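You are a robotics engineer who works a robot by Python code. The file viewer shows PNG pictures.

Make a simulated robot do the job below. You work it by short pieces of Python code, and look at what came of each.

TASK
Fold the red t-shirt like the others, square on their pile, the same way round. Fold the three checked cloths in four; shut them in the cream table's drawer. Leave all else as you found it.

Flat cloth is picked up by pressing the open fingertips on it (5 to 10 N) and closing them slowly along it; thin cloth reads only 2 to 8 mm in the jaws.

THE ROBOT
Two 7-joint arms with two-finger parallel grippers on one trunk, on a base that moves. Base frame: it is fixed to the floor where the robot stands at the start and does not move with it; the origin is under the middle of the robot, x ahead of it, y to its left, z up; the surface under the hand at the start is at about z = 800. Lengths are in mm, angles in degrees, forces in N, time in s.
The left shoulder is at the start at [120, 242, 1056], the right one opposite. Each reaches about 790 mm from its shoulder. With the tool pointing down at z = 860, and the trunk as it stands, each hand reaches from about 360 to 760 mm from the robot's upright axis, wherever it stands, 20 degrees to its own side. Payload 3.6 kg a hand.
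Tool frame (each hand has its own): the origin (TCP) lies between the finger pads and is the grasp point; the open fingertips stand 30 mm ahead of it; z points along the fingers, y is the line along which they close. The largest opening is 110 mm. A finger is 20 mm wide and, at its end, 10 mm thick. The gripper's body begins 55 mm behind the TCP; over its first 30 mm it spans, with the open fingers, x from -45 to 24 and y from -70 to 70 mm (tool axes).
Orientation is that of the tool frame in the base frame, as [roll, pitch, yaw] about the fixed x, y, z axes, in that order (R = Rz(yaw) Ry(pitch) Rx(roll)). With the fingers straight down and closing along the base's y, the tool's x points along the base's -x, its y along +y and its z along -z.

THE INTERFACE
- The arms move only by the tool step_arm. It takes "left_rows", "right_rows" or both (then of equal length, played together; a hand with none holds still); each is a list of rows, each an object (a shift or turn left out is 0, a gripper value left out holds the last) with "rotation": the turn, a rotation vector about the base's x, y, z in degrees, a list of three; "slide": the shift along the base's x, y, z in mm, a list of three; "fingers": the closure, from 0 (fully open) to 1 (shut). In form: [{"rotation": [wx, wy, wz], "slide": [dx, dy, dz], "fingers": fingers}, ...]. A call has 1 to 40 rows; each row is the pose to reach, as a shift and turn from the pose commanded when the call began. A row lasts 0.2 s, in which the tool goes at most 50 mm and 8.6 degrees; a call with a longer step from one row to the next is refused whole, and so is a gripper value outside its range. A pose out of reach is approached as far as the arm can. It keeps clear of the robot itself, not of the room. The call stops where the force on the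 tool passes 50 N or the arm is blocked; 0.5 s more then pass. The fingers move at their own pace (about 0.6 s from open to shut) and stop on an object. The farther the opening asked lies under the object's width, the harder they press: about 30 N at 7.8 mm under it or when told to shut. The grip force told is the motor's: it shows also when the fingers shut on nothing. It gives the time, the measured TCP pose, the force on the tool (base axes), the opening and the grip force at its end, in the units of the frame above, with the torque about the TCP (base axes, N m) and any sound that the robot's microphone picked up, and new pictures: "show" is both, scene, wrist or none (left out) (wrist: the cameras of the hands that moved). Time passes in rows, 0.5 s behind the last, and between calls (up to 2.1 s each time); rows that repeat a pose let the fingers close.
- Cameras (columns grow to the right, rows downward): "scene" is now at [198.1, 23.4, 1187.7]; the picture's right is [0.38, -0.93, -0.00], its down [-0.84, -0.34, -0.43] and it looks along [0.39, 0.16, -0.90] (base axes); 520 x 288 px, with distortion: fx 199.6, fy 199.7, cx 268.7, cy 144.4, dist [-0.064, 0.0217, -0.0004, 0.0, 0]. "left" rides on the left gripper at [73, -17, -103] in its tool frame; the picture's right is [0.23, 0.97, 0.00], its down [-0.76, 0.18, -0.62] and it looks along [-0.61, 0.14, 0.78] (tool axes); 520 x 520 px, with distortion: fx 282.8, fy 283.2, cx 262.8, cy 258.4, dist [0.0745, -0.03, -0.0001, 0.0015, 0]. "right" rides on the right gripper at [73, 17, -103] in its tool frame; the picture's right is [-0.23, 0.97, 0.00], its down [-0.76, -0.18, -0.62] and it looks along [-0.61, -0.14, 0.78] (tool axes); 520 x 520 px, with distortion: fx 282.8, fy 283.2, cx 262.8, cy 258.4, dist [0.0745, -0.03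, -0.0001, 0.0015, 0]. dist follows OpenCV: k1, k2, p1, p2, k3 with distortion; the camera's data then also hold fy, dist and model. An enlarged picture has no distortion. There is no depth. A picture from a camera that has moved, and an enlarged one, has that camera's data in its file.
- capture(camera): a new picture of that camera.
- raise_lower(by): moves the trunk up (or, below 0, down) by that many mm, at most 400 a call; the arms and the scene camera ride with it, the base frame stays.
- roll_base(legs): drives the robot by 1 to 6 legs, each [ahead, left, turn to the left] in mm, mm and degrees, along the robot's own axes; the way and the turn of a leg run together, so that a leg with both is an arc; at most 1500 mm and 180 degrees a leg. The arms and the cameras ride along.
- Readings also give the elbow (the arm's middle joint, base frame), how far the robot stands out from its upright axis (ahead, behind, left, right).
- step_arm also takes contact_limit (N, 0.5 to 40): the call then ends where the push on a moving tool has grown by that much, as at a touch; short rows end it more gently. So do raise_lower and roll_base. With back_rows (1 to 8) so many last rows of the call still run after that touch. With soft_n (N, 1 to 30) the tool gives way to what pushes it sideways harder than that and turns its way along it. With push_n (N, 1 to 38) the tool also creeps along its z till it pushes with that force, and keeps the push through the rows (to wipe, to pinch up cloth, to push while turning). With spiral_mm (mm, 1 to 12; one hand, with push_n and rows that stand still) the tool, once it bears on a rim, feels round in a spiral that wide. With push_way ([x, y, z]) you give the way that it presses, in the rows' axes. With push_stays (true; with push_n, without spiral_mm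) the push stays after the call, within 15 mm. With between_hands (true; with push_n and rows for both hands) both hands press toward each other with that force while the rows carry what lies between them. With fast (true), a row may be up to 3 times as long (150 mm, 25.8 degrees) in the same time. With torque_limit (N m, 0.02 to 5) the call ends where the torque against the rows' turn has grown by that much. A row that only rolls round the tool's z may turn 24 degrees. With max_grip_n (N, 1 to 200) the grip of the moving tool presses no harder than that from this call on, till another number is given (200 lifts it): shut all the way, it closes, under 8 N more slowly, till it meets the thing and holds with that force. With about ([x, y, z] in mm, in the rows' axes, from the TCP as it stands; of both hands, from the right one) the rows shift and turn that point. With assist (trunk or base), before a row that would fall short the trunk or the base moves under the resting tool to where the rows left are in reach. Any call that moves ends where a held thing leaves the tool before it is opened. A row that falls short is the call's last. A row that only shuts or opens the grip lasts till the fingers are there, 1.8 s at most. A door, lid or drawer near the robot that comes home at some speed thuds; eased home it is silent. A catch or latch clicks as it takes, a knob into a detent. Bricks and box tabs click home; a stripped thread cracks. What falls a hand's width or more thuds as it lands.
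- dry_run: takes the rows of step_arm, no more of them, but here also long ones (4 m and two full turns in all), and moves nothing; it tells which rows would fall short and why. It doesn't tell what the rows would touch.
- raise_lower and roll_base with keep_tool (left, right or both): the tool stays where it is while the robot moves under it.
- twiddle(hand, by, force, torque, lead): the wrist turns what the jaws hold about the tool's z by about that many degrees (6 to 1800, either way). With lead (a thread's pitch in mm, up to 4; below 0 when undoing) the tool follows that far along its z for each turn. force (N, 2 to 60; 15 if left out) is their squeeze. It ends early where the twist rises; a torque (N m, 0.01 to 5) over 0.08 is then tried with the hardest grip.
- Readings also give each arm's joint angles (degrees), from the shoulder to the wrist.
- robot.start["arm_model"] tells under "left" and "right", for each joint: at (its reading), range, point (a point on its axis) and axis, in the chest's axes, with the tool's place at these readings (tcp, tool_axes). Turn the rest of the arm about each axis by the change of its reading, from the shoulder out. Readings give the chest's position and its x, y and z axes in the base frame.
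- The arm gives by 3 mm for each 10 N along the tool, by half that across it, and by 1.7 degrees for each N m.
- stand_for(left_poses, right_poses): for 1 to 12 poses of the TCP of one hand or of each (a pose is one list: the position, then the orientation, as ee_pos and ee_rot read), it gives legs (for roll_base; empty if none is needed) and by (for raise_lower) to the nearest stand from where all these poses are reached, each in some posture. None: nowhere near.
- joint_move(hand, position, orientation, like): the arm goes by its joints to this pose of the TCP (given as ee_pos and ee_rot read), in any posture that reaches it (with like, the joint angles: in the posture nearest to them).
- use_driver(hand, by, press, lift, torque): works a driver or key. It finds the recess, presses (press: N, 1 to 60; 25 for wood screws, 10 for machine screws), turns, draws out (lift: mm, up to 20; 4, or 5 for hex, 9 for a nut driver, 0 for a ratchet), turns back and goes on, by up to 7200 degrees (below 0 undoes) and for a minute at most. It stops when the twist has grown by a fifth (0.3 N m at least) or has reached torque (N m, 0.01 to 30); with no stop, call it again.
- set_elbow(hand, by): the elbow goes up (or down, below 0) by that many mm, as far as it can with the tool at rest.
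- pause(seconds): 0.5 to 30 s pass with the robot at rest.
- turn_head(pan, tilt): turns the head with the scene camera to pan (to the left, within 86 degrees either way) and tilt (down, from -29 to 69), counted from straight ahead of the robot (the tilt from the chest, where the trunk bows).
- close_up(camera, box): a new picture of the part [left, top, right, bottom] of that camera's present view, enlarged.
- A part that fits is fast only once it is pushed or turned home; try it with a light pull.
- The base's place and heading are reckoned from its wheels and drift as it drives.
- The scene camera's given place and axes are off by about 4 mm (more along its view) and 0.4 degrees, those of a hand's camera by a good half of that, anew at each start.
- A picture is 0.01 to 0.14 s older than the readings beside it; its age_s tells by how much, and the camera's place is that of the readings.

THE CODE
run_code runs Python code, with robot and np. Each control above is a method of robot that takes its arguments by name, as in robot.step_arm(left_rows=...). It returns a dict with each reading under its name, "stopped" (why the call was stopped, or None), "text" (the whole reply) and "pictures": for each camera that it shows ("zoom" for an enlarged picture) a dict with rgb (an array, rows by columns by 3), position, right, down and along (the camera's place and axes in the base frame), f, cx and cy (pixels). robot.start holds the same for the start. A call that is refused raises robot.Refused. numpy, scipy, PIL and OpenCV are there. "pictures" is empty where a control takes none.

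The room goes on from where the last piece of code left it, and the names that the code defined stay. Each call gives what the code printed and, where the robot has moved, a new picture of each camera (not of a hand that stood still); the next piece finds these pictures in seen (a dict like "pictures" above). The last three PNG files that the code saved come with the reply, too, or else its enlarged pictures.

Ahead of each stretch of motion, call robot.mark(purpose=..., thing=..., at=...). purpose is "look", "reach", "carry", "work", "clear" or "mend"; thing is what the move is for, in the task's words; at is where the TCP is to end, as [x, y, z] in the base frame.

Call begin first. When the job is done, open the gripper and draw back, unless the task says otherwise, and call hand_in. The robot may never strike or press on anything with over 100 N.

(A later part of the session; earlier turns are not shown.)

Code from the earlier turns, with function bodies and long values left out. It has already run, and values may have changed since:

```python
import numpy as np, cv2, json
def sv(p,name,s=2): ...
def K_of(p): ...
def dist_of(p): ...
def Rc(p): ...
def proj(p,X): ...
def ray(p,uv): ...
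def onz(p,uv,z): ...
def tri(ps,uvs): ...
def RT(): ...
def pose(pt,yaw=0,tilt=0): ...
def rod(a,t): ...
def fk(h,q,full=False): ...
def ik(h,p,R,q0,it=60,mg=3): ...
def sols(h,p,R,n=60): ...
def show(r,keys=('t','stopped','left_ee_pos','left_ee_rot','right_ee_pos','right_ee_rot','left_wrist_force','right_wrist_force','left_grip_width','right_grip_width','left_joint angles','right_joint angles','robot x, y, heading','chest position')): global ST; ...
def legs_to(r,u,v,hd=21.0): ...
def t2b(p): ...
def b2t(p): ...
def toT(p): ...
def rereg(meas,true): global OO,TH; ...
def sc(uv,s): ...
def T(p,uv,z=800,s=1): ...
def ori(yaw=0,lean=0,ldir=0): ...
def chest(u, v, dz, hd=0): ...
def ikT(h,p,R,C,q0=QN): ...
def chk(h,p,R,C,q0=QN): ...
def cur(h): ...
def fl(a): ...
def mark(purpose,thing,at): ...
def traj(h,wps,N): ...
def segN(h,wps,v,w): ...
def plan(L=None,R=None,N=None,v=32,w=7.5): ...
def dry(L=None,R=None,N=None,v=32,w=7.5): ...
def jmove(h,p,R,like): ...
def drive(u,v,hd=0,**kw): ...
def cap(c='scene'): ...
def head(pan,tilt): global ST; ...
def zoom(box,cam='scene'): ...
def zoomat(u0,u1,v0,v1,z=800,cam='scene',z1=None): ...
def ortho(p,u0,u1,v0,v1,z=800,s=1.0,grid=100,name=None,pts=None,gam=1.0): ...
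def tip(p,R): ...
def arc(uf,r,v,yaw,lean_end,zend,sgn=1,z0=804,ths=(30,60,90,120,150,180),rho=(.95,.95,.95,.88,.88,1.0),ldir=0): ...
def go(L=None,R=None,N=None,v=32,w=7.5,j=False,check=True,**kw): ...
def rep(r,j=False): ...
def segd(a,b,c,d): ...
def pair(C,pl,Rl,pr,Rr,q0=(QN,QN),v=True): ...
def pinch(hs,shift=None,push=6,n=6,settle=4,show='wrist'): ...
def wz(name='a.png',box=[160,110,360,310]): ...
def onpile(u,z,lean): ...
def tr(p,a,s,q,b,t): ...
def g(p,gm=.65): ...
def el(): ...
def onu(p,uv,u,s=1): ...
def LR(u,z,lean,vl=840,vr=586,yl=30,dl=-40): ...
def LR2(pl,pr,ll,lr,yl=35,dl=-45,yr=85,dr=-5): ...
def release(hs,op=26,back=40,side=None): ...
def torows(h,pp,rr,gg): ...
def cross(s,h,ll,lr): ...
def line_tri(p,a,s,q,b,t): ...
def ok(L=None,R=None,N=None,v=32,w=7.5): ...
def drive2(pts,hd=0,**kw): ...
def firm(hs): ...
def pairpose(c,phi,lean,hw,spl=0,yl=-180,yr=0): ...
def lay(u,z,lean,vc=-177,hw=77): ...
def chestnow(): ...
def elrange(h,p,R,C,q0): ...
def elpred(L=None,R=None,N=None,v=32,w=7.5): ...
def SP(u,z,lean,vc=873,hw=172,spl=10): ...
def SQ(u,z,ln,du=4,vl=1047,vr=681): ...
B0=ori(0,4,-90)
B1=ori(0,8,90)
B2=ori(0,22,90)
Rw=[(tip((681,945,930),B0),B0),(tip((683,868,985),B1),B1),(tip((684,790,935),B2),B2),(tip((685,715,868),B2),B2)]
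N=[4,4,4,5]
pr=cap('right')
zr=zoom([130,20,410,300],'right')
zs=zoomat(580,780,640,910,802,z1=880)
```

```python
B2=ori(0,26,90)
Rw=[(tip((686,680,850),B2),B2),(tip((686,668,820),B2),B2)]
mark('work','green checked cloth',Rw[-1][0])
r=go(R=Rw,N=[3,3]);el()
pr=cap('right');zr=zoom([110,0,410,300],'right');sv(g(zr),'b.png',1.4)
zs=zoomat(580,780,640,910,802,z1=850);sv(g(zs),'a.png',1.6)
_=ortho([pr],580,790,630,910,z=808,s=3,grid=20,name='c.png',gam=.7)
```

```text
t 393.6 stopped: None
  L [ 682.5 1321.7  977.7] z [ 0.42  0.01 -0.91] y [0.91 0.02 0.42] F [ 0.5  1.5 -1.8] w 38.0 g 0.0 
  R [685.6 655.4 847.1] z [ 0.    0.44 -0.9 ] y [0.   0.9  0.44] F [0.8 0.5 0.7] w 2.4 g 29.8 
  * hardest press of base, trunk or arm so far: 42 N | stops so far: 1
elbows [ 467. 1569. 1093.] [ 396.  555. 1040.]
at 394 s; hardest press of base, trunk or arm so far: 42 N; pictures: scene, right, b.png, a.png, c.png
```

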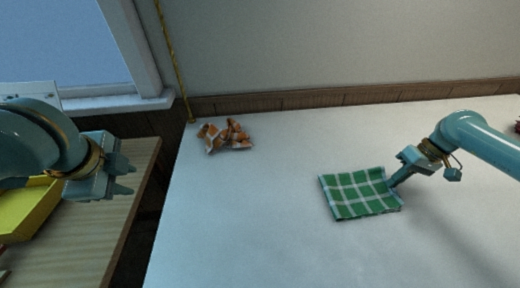

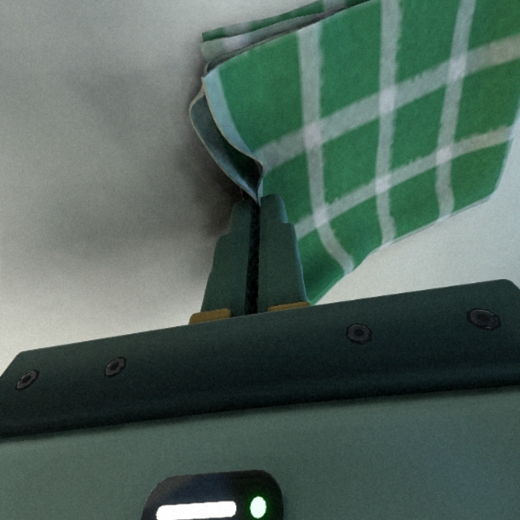

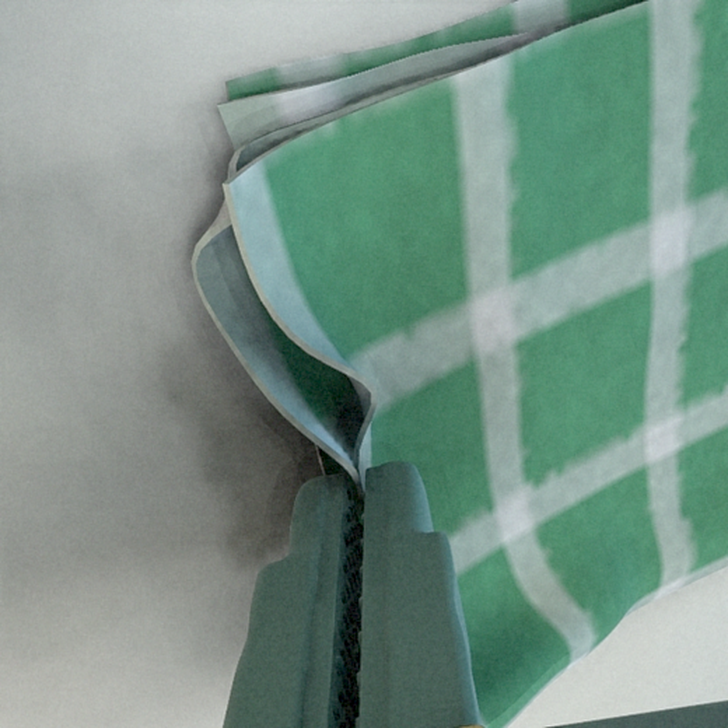

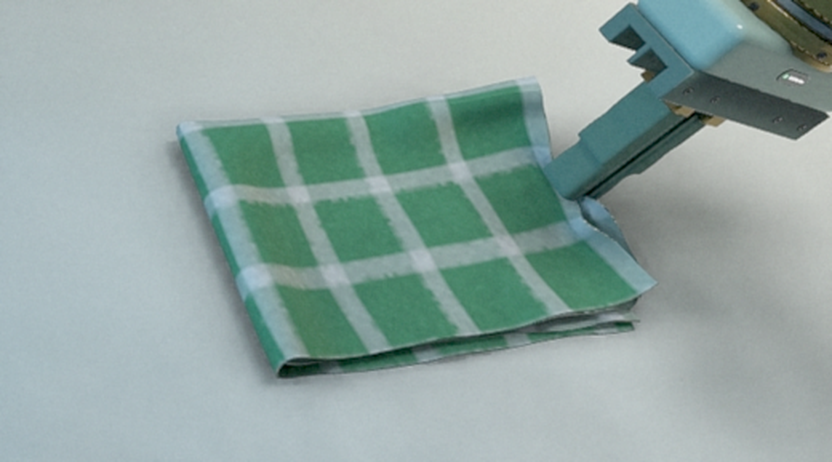

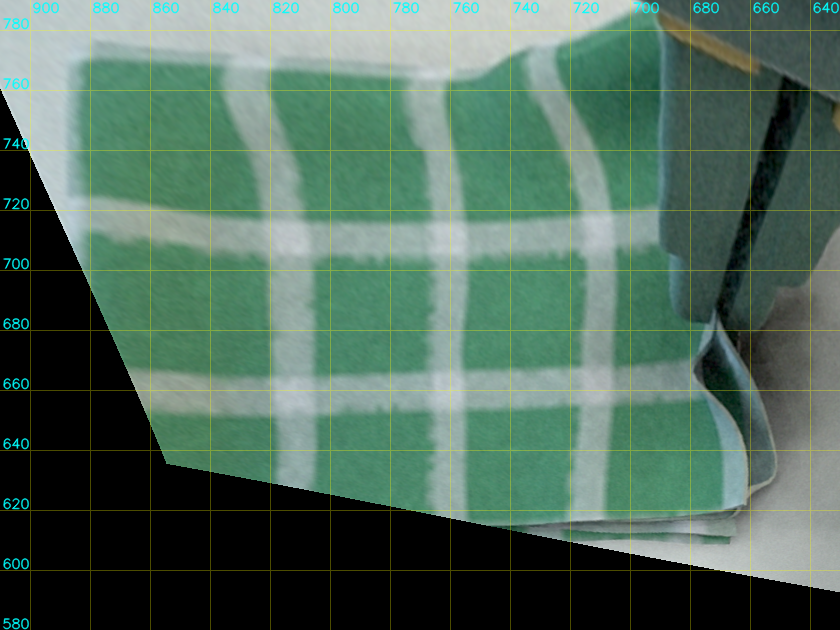

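```python
zo=zoomat(900,1130,1030,1300,802,z1=860);sv(g(zo),'a.png',2.2)
zl=zoom([320,175,440,295],'left');sv(g(zl),'b.png',1.6)
_=ortho([zo],880,1160,1020,1320,z=804,s=3,grid=50,name='c.png',gam=.7)
```

```text
at 394 s; hardest press of base, trunk or arm so far: 42 N; pictures: a.png, b.png, c.png
```

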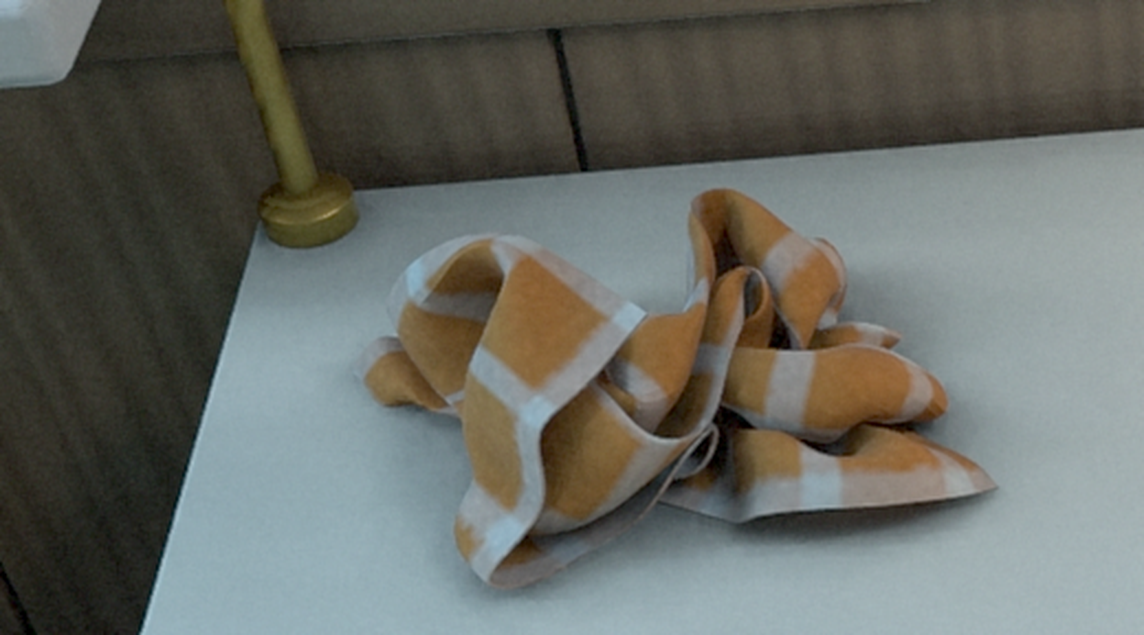

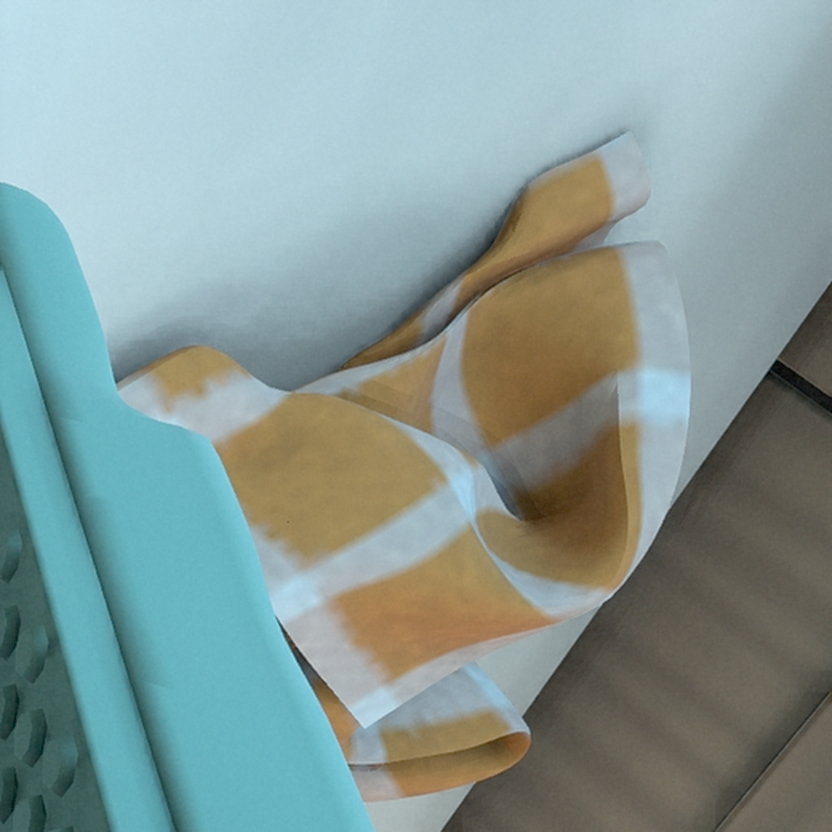

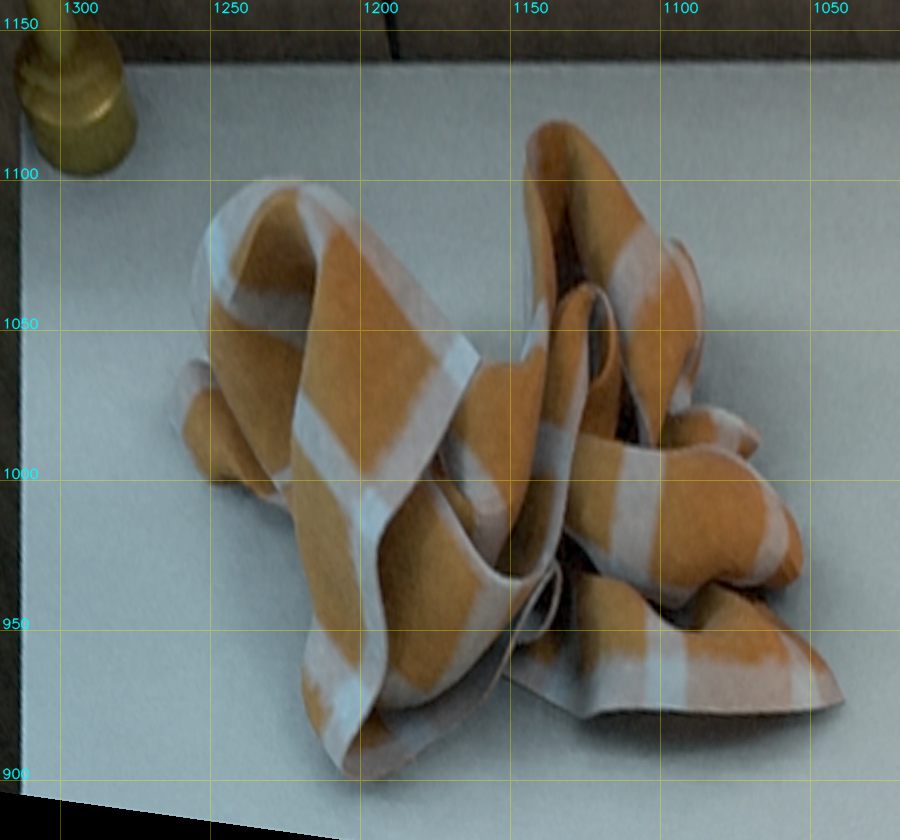

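```python
for a,b in [((645,313),(365,727)),((535,410),(290,598)),((482,365),(460,478)),((510,255),(560,605)),((415,275),(660,390))]:
    print(tr(zo,a,2.2,zl,b,1.6))
print(zo['position'],zl['position'])
```

```text
(array([ 966.3, 1149.7,  865.9]), np.float64(5.1))
(array([ 930.3, 1183.9,  857.5]), np.float64(4.4))
(array([ 969.6, 1206.3,  849.4]), np.float64(6.7))
(array([ 986.4, 1192.3,  877.6]), np.float64(3.8))
(array([1010.5, 1230.5,  856. ]), np.float64(4.2))
[ 382.02792889 1062.61129966 1297.1       ] [ 622.22925362 1394.61276592 1063.7       ]
at 394 s; hardest press of base, trunk or arm so far: 42 N; pictures: none, as the robot has not moved
```

```python
c=proj(zo if False else cap('scene'),[[935,1075,808]])[0];print(c)
z3=zoom([c[0]-22,c[1]-13,c[0]+22,c[1]+13]);sv(g(z3),'a.png',2.2)
pr=cap('right');print(proj(pr,[[935,1060,808]]));sv(g(pr),'b.png',1.2)
```

```text
[244.40288512 143.95113637]
[[558.04297791 251.64934195]]
at 394 s; hardest press of base, trunk or arm so far: 42 N; pictures: a.png, b.png
```

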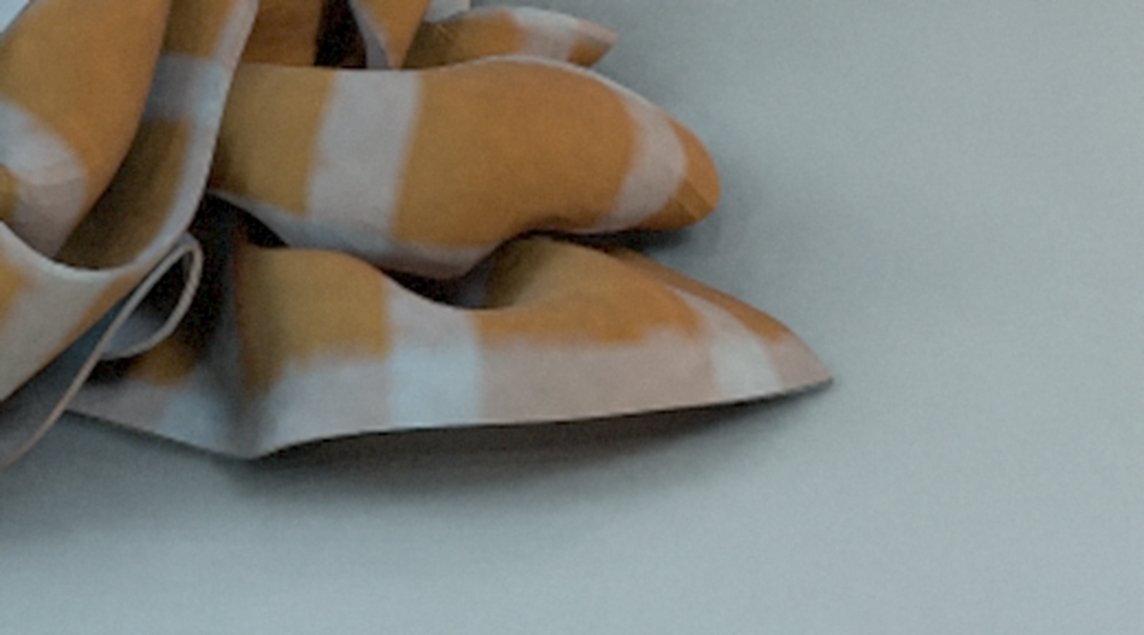

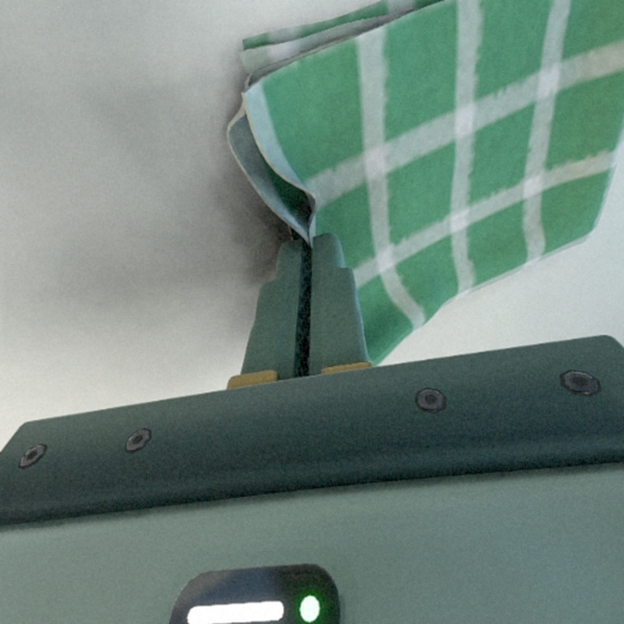

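```python
def Lpath(yaw,ln,ld,tp,sg=-1):
    A=ori(yaw,ln,ld);y0=-90
    Am=ori((y0+yaw)/2,(25+ln)/2,ld/2)
    return [(tip(np.array([800,1260,950]),Am),Am),(tip(np.array(tp)-A[:,2]*70,A),A),(tip(tp,A),A)]
for yaw,ln,ld in [(-270,55,0),(-255,55,0),(-260,55,10),(-270,55,-10),(-90,55,0)]:
    Lw=Lpath(yaw,ln,ld,(978,1168,855));print(yaw,ln,ld,ok(L=Lw)[:170]);print('   ',elpred(L=Lw))
for ln,ld in [(15,10),(22,10),(28,10),(22,20),(35,10)]:
    B=ori(90,ln,ld);Bm=ori(45,20,45)
    Rw=[(tip((700,680,900),B2),B2),(tip((800,880,900),Bm),Bm),(tip((930,1058,860),B),B),(tip((950,1058,808),B),B)]
    print(ln,ld,ok(R=Rw)[:170]);print('   ',elpred(R=Rw))
```

```text
-270 55 0 every row is in reach
    {'L': ([552, 1465, 1059], [596, 1344, 1091], [95, 10, -113, 58, 48, -49, -170])}
-255 55 0 every row is in reach
    {'L': ([586, 1353, 1051], [586, 1353, 1051], [86, 12, -93, 58, 41, -56, -166])}
-260 55 10 every row is in reach
    {'L': ([590, 1321, 1057], [590, 1321, 1057], [87, 6, -97, 52, 44, -64, -169])}
-270 55 -10 every row is in reach
    {'L': ([546, 1471, 1052], [594, 1366, 1096], [96, 14, -114, 60, 46, -37, -170])}
-90 55 0 every row is in reach
    {'L': ([565, 1398, 1016], [576, 1350, 1019], [78, 11, -77, 58, 34, -59, -9])}
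15 10 right hand would fall short: row 18, 19, 20, 21 (row 18: the arm is stretched; short by 12.0 mm and 3.0 degrees; the last pose is in reach with the trunk moved by -250.0 
    {'R': ([524, 666, 1015], [576, 945, 1093], [88, -18, -39, 4, 48, -73, -46])}
22 10 right hand would fall short: row 20, 21 (row 20: the arm is stretched; short by 24.0 mm and 0.0 degrees; the last pose is in reach with the trunk moved by -150.0 mm; with
    {'R': ([524, 666, 1015], [572, 951, 1083], [87, -18, -52, 4, 58, -66, -48])}
28 10 right hand would fall short: row 21 (row 21: the arm is stretched; short by 21.0 mm and 0.0 degrees; the last pose is in reach with the trunk moved by -150.0 mm; with ass
    {'R': ([539, 691, 1015], [577, 921, 1055], [83, -12, -66, 19, 64, -65, -39])}
22 20 right hand would fall short: row 20, 21 (row 20: the arm is stretched; short by 24.0 mm and 0.0 degrees; the last pose is in reach with the trunk moved by -150.0 mm; with
    {'R': ([524, 666, 1015], [579, 910, 1050], [82, -10, -51, 22, 60, -73, -41])}
35 10 every row is in reach
    {'R': ([551, 717, 1012], [576, 896, 1032], [79, -7, -64, 30, 55, -62, -33])}
at 394 s; hardest press of base, trunk or arm so far: 42 N; pictures: scene
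```

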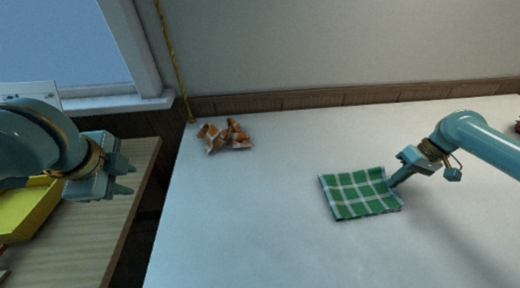

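```python
W=release('R',op=24,back=45)
B=ori(90,36,10);Bm=ori(30,22,60)
A=ori(-262,55,0);tp=np.array([978,1168,855.])
y0=-90
def Ai(f):return ori(y0+(-262-y0)*f,25+30*f,0)
Lw=[(tip((715,1315,952),Ai(.1)),Ai(.1),38),(tip((750,1295,955),Ai(.25)),Ai(.25),38),(tip((830,1240,945),Ai(.62)),Ai(.62),36),(tip(tp-A[:,2]*65,A),A,36)]
Rw=W['R']+[(tip((740,740,905),Bm),Bm,32),(tip((840,900,890),B),B,34)]
N=[3,4,9,10]
t=ok(L=Lw,R=Rw,N=N);print(t);E=elpred(L=Lw,R=Rw,N=N);print(E)
if t.startswith('every') and min(E['R'][0][2],E['L'][0][2])>950:
    mark('reach','orange checked cloth',Lw[-1][0])
    r=go(L=Lw,R=Rw,N=N,j=True);el()
    ps=cap('scene');pl=cap('left');pr=cap('right');zl=zoom([160,70,400,310],'left');sv(g(zl),'b.png',1.6)
    zs=zoomat(580,780,640,910,802,z1=850);sv(g(zs),'a.png',1.6)
```

```text
every row is in reach
{'L': ([537, 1488, 1057], [579, 1402, 1061], [87, 21, -90, 81, 44, -73, -164]), 'R': ([516, 683, 982], [516, 683, 982], [64, 33, -50, 99, 68, -98, -12])}
t 400.1 stopped: None
  L [ 900.2 1168.9  909.7] z [ 0.82  0.   -0.57] y [-0.57 -0.14 -0.81] F [ 1.6  1.8 -2.2] w 36.0 g 0.0 [  88   21  -91   81   44  -73 -162]
  R [822.9 896.6 914.3] z [ 0.57  0.1  -0.81] y [-0.82  0.03 -0.58] F [ 0.2  0.2 -0.2] w 33.6 g 0.0 [ 63  32 -48  99  68 -99 -13]
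  * hardest press of base, trunk or arm so far: 42 N | stops so far: 1
  base [ 198. 1072.] 0.0 chest [ 268. 1074. 1139.]
elbows [ 580. 1402. 1064.] [516. 686. 980.]
at 400 s; hardest press of base, trunk or arm so far: 42 N; pictures: scene, right, left, b.png, a.png
```

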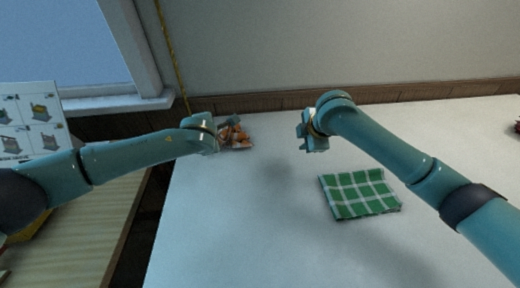

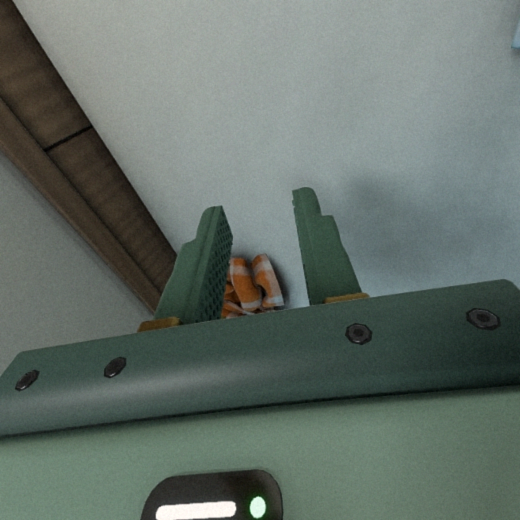

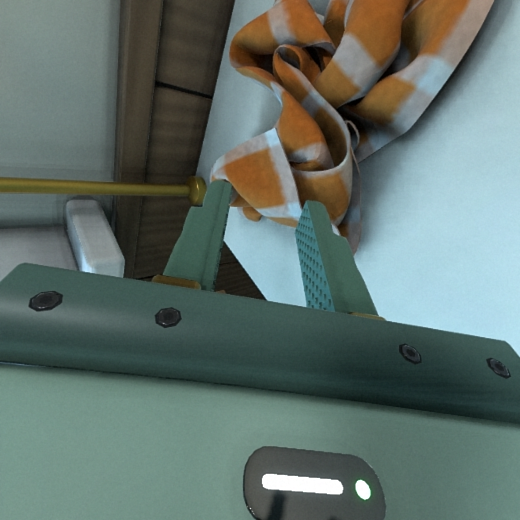

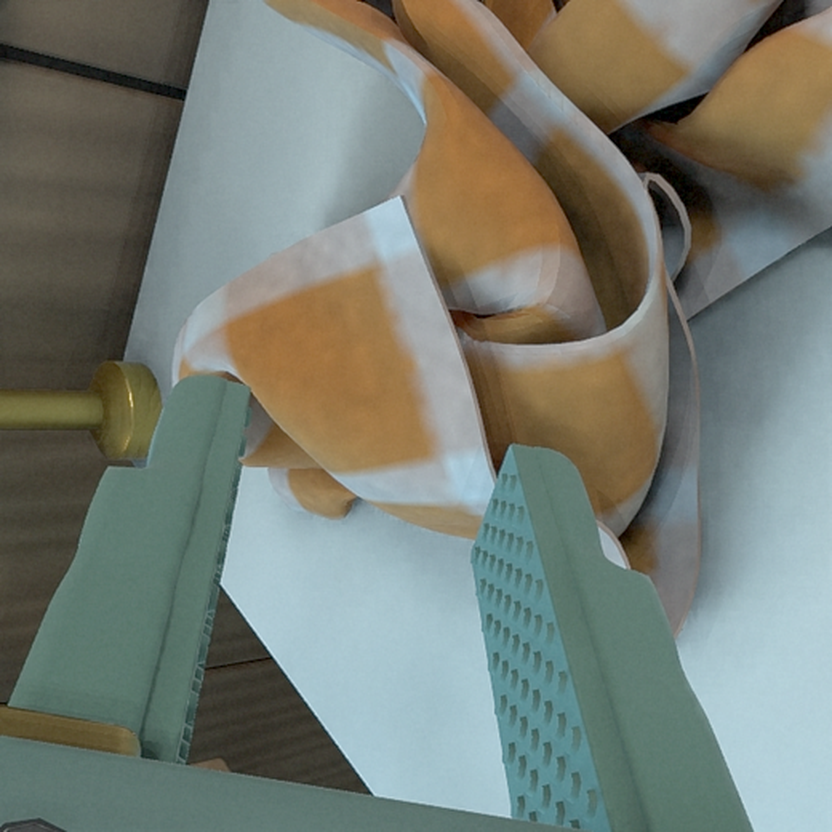

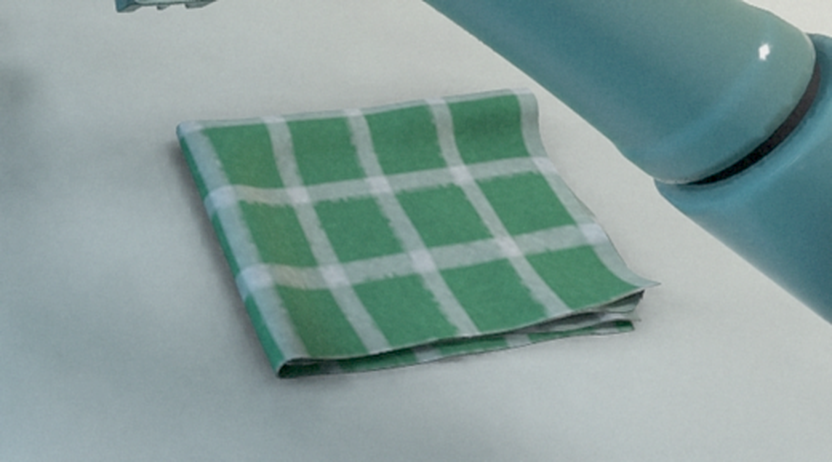

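```python
Pp=[]
for a,b in [((645,313),(402,196)),((535,410),(468,485)),((482,365),(340,490)),((510,255),(200,350)),((668,438),(630,330)),((712,428),(650,175)),((490,582),(680,635)),((650,418),(500,312))]:
    X,e=tr(zo,a,2.2,zl,b,1.6);Pp.append(X)
    d=ray(zl,sc(np.array([b]),1.6))[0];o=zl['position'];Xl=o+d*((X-o)@d)
    p,R=cur('L');print(X,e,'on left ray',Xl.round(1),'tool',(R.T@(Xl-p)).round())
```

```text
[1020.  1156.9  819.3] 0.5 on left ray [1019.8 1156.6  819. ] tool [ 12.   7. 150.]
[ 947.7 1187.8  838. ] 0.1 on left ray [ 947.8 1187.8  838.1] tool [-23.  28.  80.]
[ 973.5 1207.7  842. ] 3.3 on left ray [ 975.1 1208.8  844.4] tool [-40.   5.  99.]
[1009.2 1196.1  862.9] 4.8 on left ray [1011.8 1196.   866.5] tool [-22. -32. 116.]
[ 937.4 1145.8  829.7] 0.3 on left ray [ 937.5 1146.1  829.8] tool [17. 47. 76.]
[ 968.1 1130.7  805.9] 4.1 on left ray [ 968.1 1126.8  805.3] tool [ 36.  52. 115.]
[ 909.9 1204.7  795.4] 3.5 on left ray [ 909.  1202.   793.7] tool [-45.  84.  74.]
[ 979.9 1160.8  808.9] 6.4 on left ray [ 982.1 1165.3  812.4] tool [ -0.  33. 123.]
at 400 s; hardest press of base, trunk or arm so far: 42 N; pictures: none, as the robot has not moved
```

```python
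def cross(o1,d1,o2,d2):
    d1=d1/np.linalg.norm(d1);d2=d2/np.linalg.norm(d2)
    t=np.linalg.lstsq(np.c_[d1,-d2],o2-o1,rcond=None)[0];return o1+t[0]*d1,o2+t[1]*d2
o2=np.array([622.23,1394.61,1063.7]);p,R=cur('L')
for a,X0,b in [((645,313),(966.3,1149.7,865.9),(402,196)),((535,410),(930.3,1183.9,857.5),(468,485)),((482,365),(969.6,1206.3,849.4),(340,490)),((510,255),(986.4,1192.3,877.6),(200,350))]:
    ds=ray(zo,sc(np.array([a]),2.2))[0];X0=np.array(X0);Xs=zo['position']+ds*((X0-zo['position'])@ds);Xe=2*X0-Xs
    d=ray(zl,sc(np.array([b]),1.6))[0]
    X,Y=cross(zl['position'],d,o2,Xe-o2);print(X.round(1),np.linalg.norm(X-Y).round(1),'tool',(R.T@(X-p)).round())
```

```text
[ 974.3 1142.8  860.4] 5.9 tool [27.  2. 89.]
[ 935.9 1178.8  853.6] 4.7 tool [-13.  24.  61.]
[ 970.6 1205.4  849. ] 6.3 tool [-37.   4.  93.]
[ 997.3 1188.2  876.4] 0.4 tool [-15. -31.  99.]
at 400 s; hardest press of base, trunk or arm so far: 42 N; pictures: none, as the robot has not moved
```

```python
p,R=cur('L')
Lw=[(p+R@np.array([7,0,25]),None,44),(p+R@np.array([9,-1,60]),None,44)]
mark('reach','orange checked cloth',Lw[-1][0])
r=go(L=Lw,N=[2,4],j=True);el()
zl2=zoom([160,70,400,310],'left');sv(g(zl2),'b.png',1.6)
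```

```text
t 401.7 stopped: None
  L [ 950.6 1160.6  877. ] z [ 0.82  0.   -0.58] y [-0.57 -0.14 -0.81] F [ 1.2  1.5 -1.7] w 44.0 g 0.0 [  90   11 -100   59   44  -56 -167]
  R [822.9 896.7 914.4] z [ 0.57  0.1  -0.81] y [-0.82  0.03 -0.58] F [0.2 0.4 0.1] w 33.6 g 0.0 [ 63  32 -48  99  68 -99 -13]
  * hardest press of base, trunk or arm so far: 42 N | stops so far: 1
  base [ 198. 1072.] 0.0 chest [ 268. 1074. 1138.]
elbows [ 591. 1349. 1069.] [516. 686. 980.]
at 402 s; hardest press of base, trunk or arm so far: 42 N; pictures: scene, left, b.png
```

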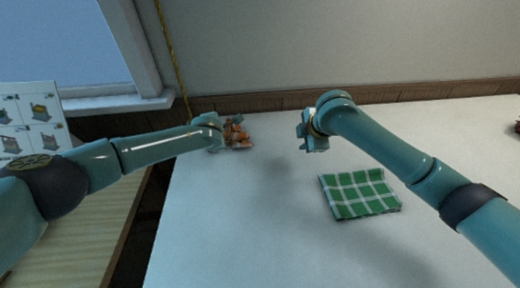

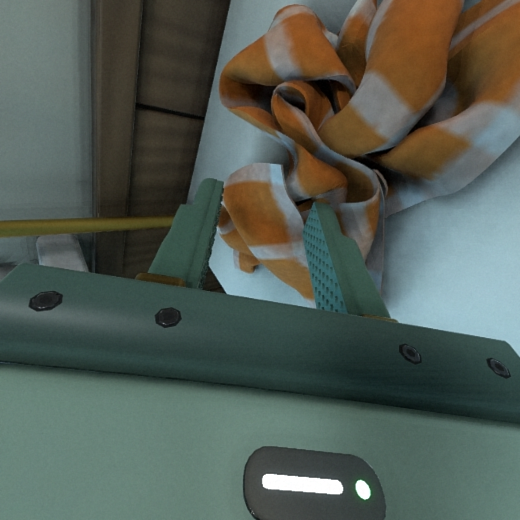

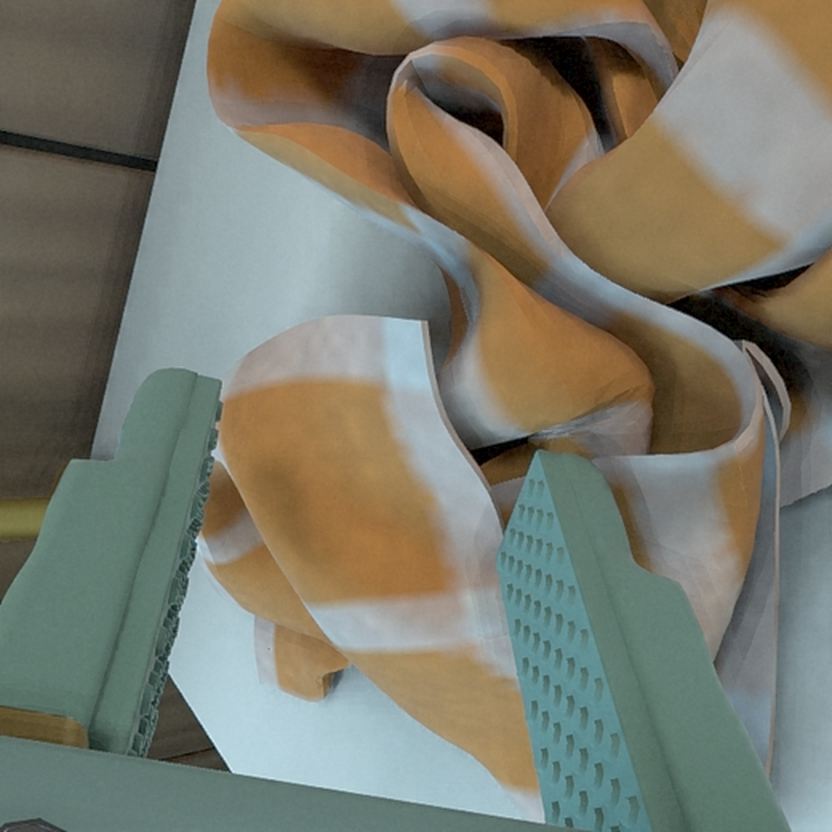

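```python
p,R=cur('L')
print(proj(zl2,[[974.3,1142.8,860.4],[935.9,1178.8,853.6]])*1.6)
for a,b in [((402,196),(427,320)),((378,266),(382,380)),((440,462),(452,592)),((330,470),(305,603)),((650,175),(748,342))]:
    X,e=tr(zl,a,1.6,zl2,b,1.6);print(X,e,(R.T@(X-p)).round())
zs=zoomat(900,1050,1080,1250,802,z1=880);sv(g(zs),'a.png',2)
```

```text
[[404.95937686 379.52213761]
 [489.49891562 743.42998561]]
[1018.8 1155.2  817.4] 2.6 [ 4. 10. 90.]
[1050.2 1185.8  789. ] 0.9 [-26.  11. 132.]
[1020.6 1233.5  760.3] 0.8 [-79.  44. 125.]
[1034.2 1245.3  794.7] 2.1 [-86.   7. 116.]
[ 951.4 1122.3  826.7] 1.9 [32. 46. 29.]
at 402 s; hardest press of base, trunk or arm so far: 42 N; pictures: a.png
```

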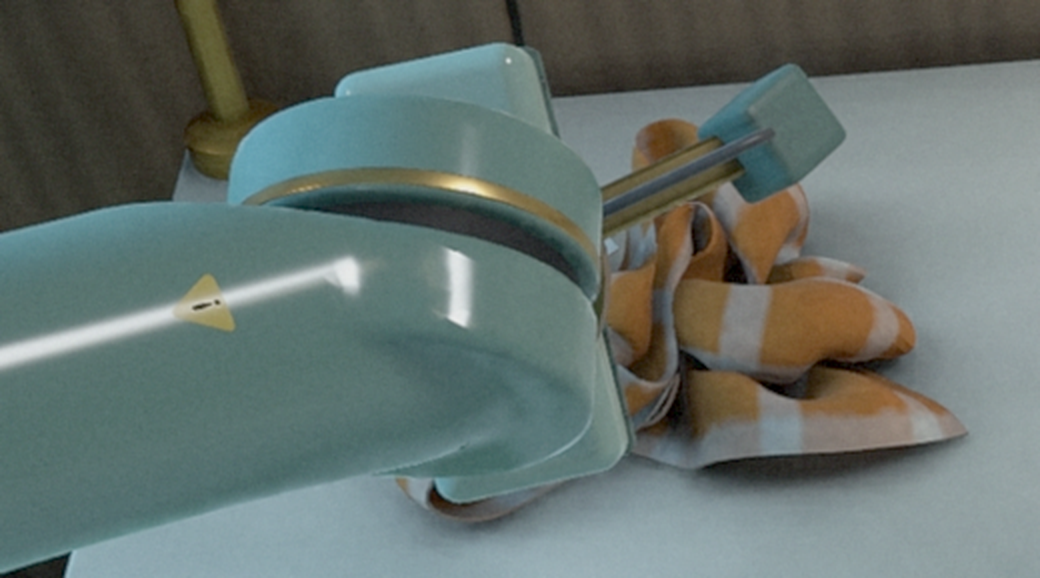

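```python
ps=cap('scene');c=proj(ps,[[985,1150,855]])[0]
z3=zoom([c[0]-16,c[1]-9,c[0]+16,c[1]+9]);sv(g(z3),'a.png',2)
d=ray(zl2,sc(np.array([(427,320)]),1.6))[0];o=zl2['position']
for t in (140,150,160,170,180,190):
    X=o+d*t;print(t,X.round(),(R.T@(X-p)).round(),(proj(z3,X)[0]*2).round())
z4=zoom([240,150,340,270],'left');sv(g(z4),'b.png',1.5)
```

```text
140 [ 974. 1134.  861.] [27.  3. 28.] [654. 299.]
150 [ 981. 1137.  854.] [24.  4. 38.] [638. 313.]
160 [ 987. 1140.  848.] [20.  6. 47.] [622. 328.]
170 [ 994. 1143.  841.] [17.  7. 56.] [607. 342.]
180 [1001. 1146.  834.] [14.  9. 66.] [592. 355.]
190 [1007. 1149.  827.] [11. 10. 75.] [578. 369.]
at 402 s; hardest press of base, trunk or arm so far: 42 N; pictures: a.png, b.png
```

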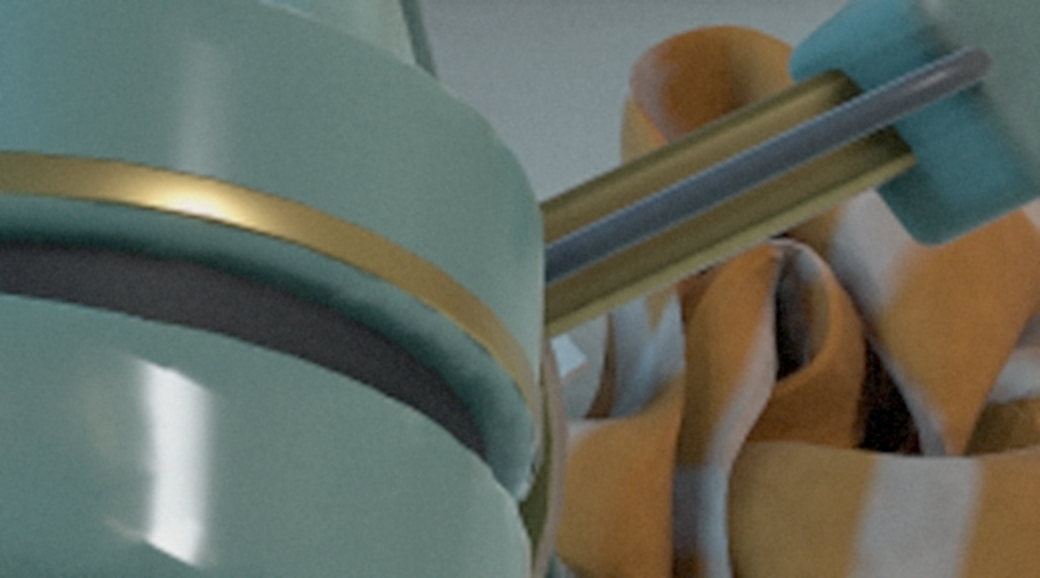

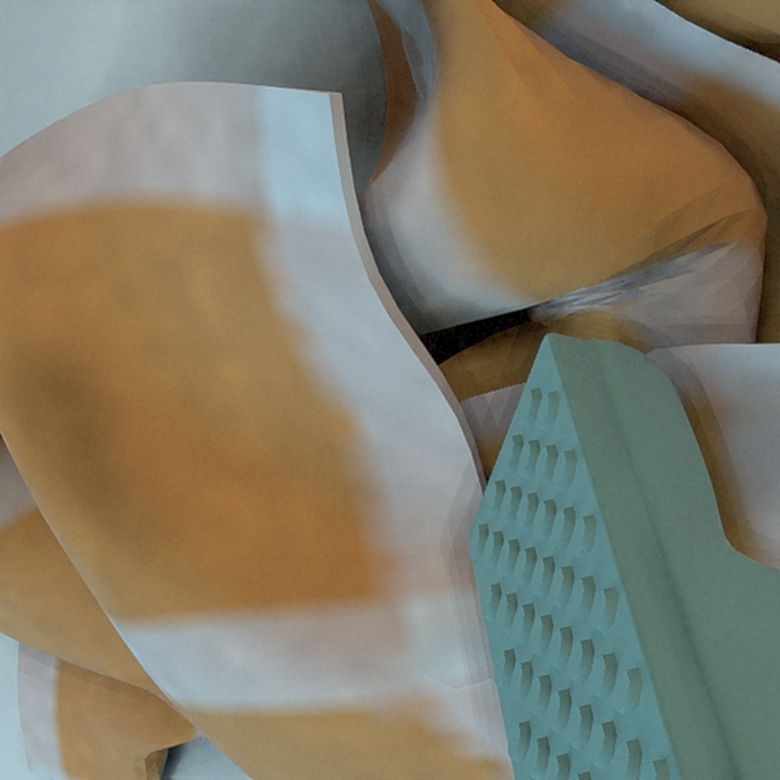

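```python
p,R=cur('L');A=ori(-238,57,0)
Lw=[(p+R@np.array([4,2,-38]),A,44)]
mark('mend','orange checked cloth',Lw[-1][0])
r=go(L=Lw,N=[5],j=True);el()
zl3=zoom([160,70,400,310],'left');sv(g(zl3),'b.png',1.6)
ps=cap('scene');z3=zoomat(900,1050,1080,1250,802,z1=880);sv(g(z3),'a.png',2)
```

```text
t 403.1 stopped: None
  L [ 918.5 1156.2  897.8] z [ 0.84 -0.01 -0.54] y [-0.46 -0.53 -0.71] F [ 1.2  2.  -1.9] w 44.0 g 0.2 [  86   17  -92   74   40  -68 -139]
  R [822.9 896.7 914.4] z [ 0.57  0.1  -0.81] y [-0.82  0.03 -0.58] F [ 0.3  0.4 -0.3] w 33.6 g 0.0 [ 63  32 -48  99  68 -99 -13]
  * hardest press of base, trunk or arm so far: 42 N | stops so far: 1
  base [ 198. 1072.] 0.0 chest [ 268. 1074. 1138.]
elbows [ 584. 1381. 1056.] [516. 686. 980.]
at 403 s; hardest press of base, trunk or arm so far: 42 N; pictures: scene, left, b.png, a.png
```

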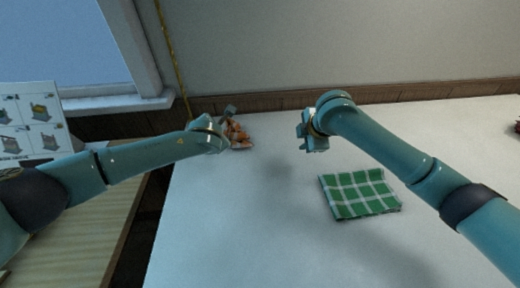

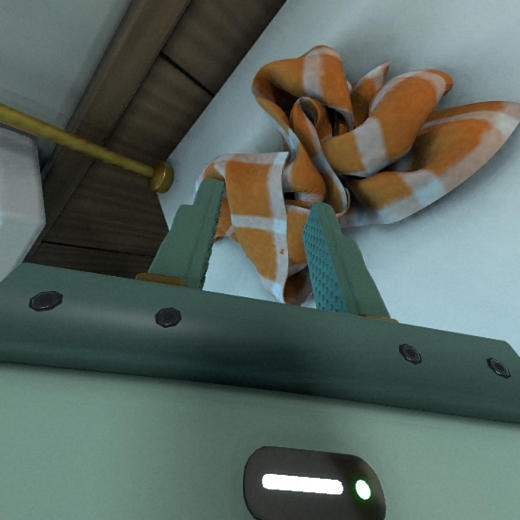

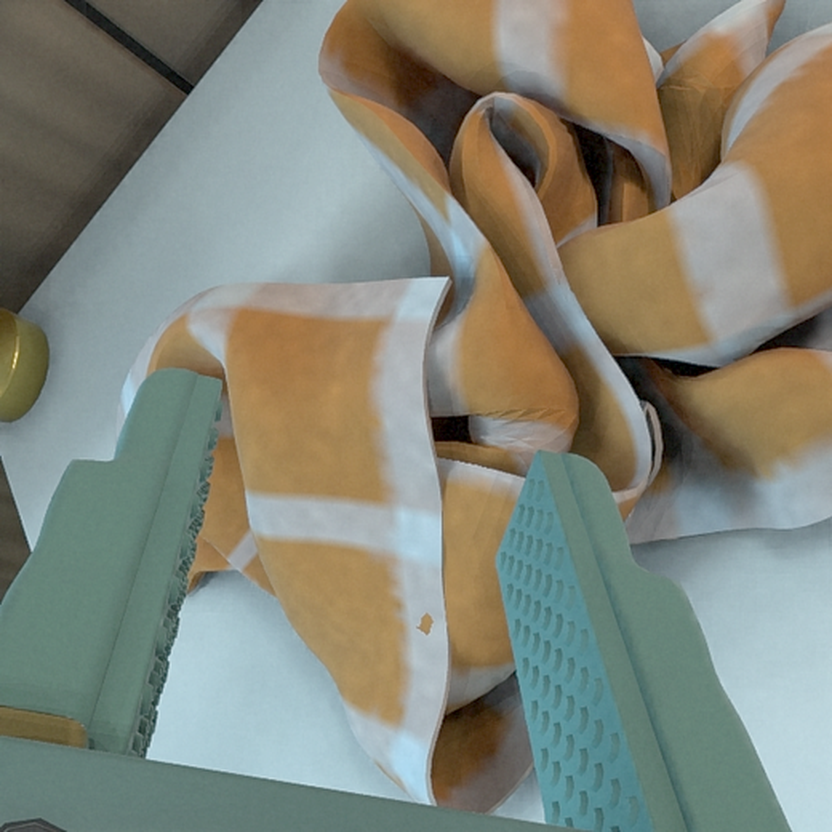

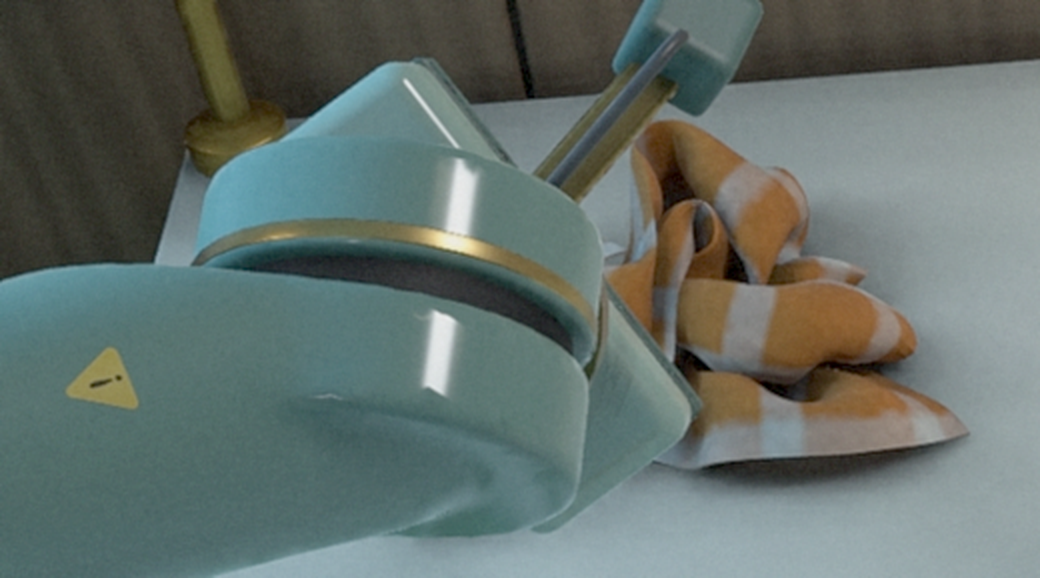

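```python
p,R=cur('L')
c=proj(ps,[[985,1150,850]])[0]
z5=zoom([c[0]-16,c[1]-9,c[0]+16,c[1]+9]);sv(g(z5),'a.png',2)
d=ray(zl3,sc(np.array([(449,278)]),1.6))[0];o=zl3['position']
for t in (160,170,180,190,200,210):
    X=o+d*t;print(t,X.round(),(R.T@(X-p)).round(),(proj(z5,X)[0]*2).round())
# scene bias from static points seen by both
for a,b in [((712,428),(648,403)),((745,268),(495,95))]:
    print(tr(zo,a,2.2,zl3,b,1.6))
print(tr(zl,(650,175),1.6,zl3,(648,403),1.6),tr(zl2,(748,342),1.6,zl3,(648,403),1.6))
pr=cap('right');zr=zoom([200,235,310,330],'right');sv(g(zr),'b.png',1.5)
```

```text
160 [ 964. 1130.  878.] [27.  7. 49.] [667. 206.]
170 [ 970. 1131.  871.] [24.  8. 58.] [663. 226.]
180 [ 976. 1133.  863.] [21. 10. 68.] [660. 245.]
190 [ 983. 1134.  856.] [18. 11. 77.] [657. 264.]
200 [ 989. 1136.  848.] [15. 13. 86.] [654. 282.]
210 [ 996. 1137.  841.] [12. 15. 96.] [651. 299.]
(array([ 961.6, 1128.6,  811.9]), np.float64(5.3))
(array([1029.4, 1115.7,  830.9]), np.float64(4.8))
(array([ 956.1, 1123.4,  821.9]), np.float64(1.3)) (array([ 954.3, 1122.1,  822.7]), np.float64(1.6))
at 403 s; hardest press of base, trunk or arm so far: 42 N; pictures: a.png, b.png
```

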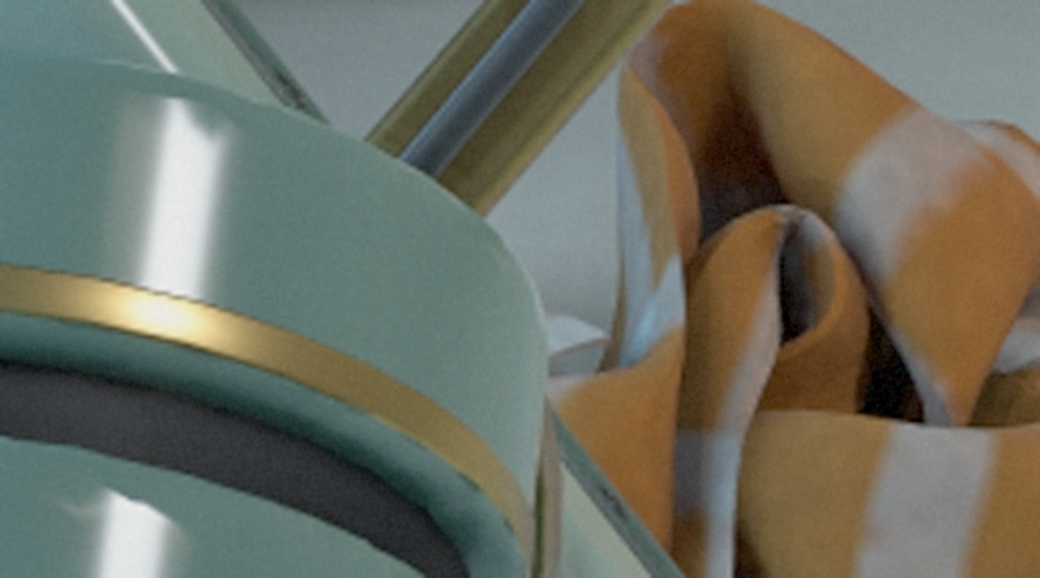

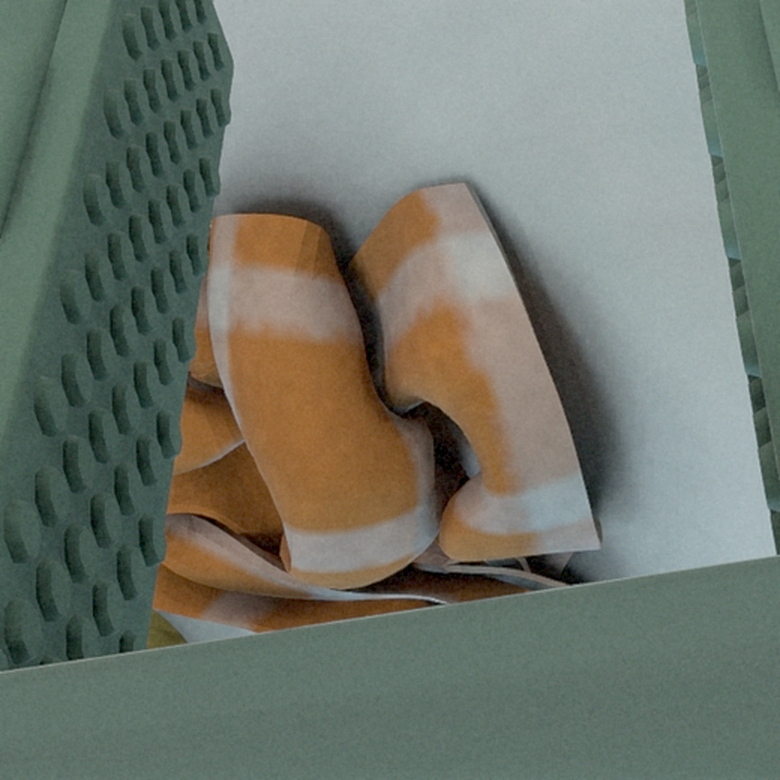

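```python
X0=np.array([955,1123,822.]);ds=ray(zo,sc(np.array([(712,428)]),2.2))[0];off=X0-(zo['position']+ds*((X0-zo['position'])@ds));print('bias',off.round(1))
dsc=ray(z5,sc(np.array([(610,335)]),2))[0]
d=ray(zl3,sc(np.array([(449,278)]),1.6))[0];o=zl3['position']
X,Y=cross(o,d,z5['position']+off,dsc);print(X.round(),np.linalg.norm(X-Y).round(1),np.linalg.norm(X-o).round(),(R.T@(X-p)).round())
dsc=ray(zo,sc(np.array([(645,313)]),2.2))[0];d0=ray(zl,sc(np.array([(402,196)]),1.6))[0]
X,Y=cross(zl['position'],d0,zo['position']+off,dsc);print('first',X.round(),np.linalg.norm(X-Y).round(1))
for px in [(432,330),(432,420),(441,535),(447,680),(330,283),(230,285),(250,515),(500,475),(450,462)]:
    d=ray(zl3,sc(np.array([px]),1.6))[0]
    print(px,[(R.T@(o+d*t-p)).round().tolist() for t in (180,200,220)],(o+d*200).round())
```

```text
bias [ 3.  -9.6  2.1]
[ 995. 1137.  842.] 4.0 208.0 [13. 14. 94.]
first [ 971. 1142.  864.] 3.0
(432, 330) [[13.0, 9.0, 65.0], [6.0, 12.0, 84.0], [-1.0, 15.0, 102.0]] [ 985. 1144.  846.]
(432, 420) [[-1.0, 13.0, 59.0], [-9.0, 16.0, 77.0], [-17.0, 19.0, 95.0]] [ 973. 1155.  841.]
(441, 535) [[-18.0, 19.0, 49.0], [-27.0, 22.0, 66.0], [-37.0, 26.0, 83.0]] [ 956. 1167.  834.]
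(447, 680) [[-38.0, 24.0, 34.0], [-50.0, 29.0, 49.0], [-62.0, 34.0, 64.0]] [ 932. 1183.  828.]
(330, 283) [[15.0, -9.0, 68.0], [9.0, -9.0, 87.0], [3.0, -8.0, 106.0]] [ 998. 1152.  861.]
(230, 285) [[12.0, -26.0, 66.0], [5.0, -27.0, 85.0], [-2.0, -28.0, 104.0]] [1004. 1166.  873.]
(250, 515) [[-22.0, -15.0, 51.0], [-33.0, -15.0, 68.0], [-43.0, -15.0, 85.0]] [ 973. 1191.  857.]
(500, 475) [[-6.0, 26.0, 54.0], [-14.0, 31.0, 71.0], [-23.0, 36.0, 88.0]] [ 959. 1151.  831.]
(450, 462) [[-6.0, 17.0, 55.0], [-15.0, 21.0, 73.0], [-24.0, 25.0, 91.0]] [ 966. 1157.  836.]
at 403 s; hardest press of base, trunk or arm so far: 42 N; pictures: none, as the robot has not moved
```

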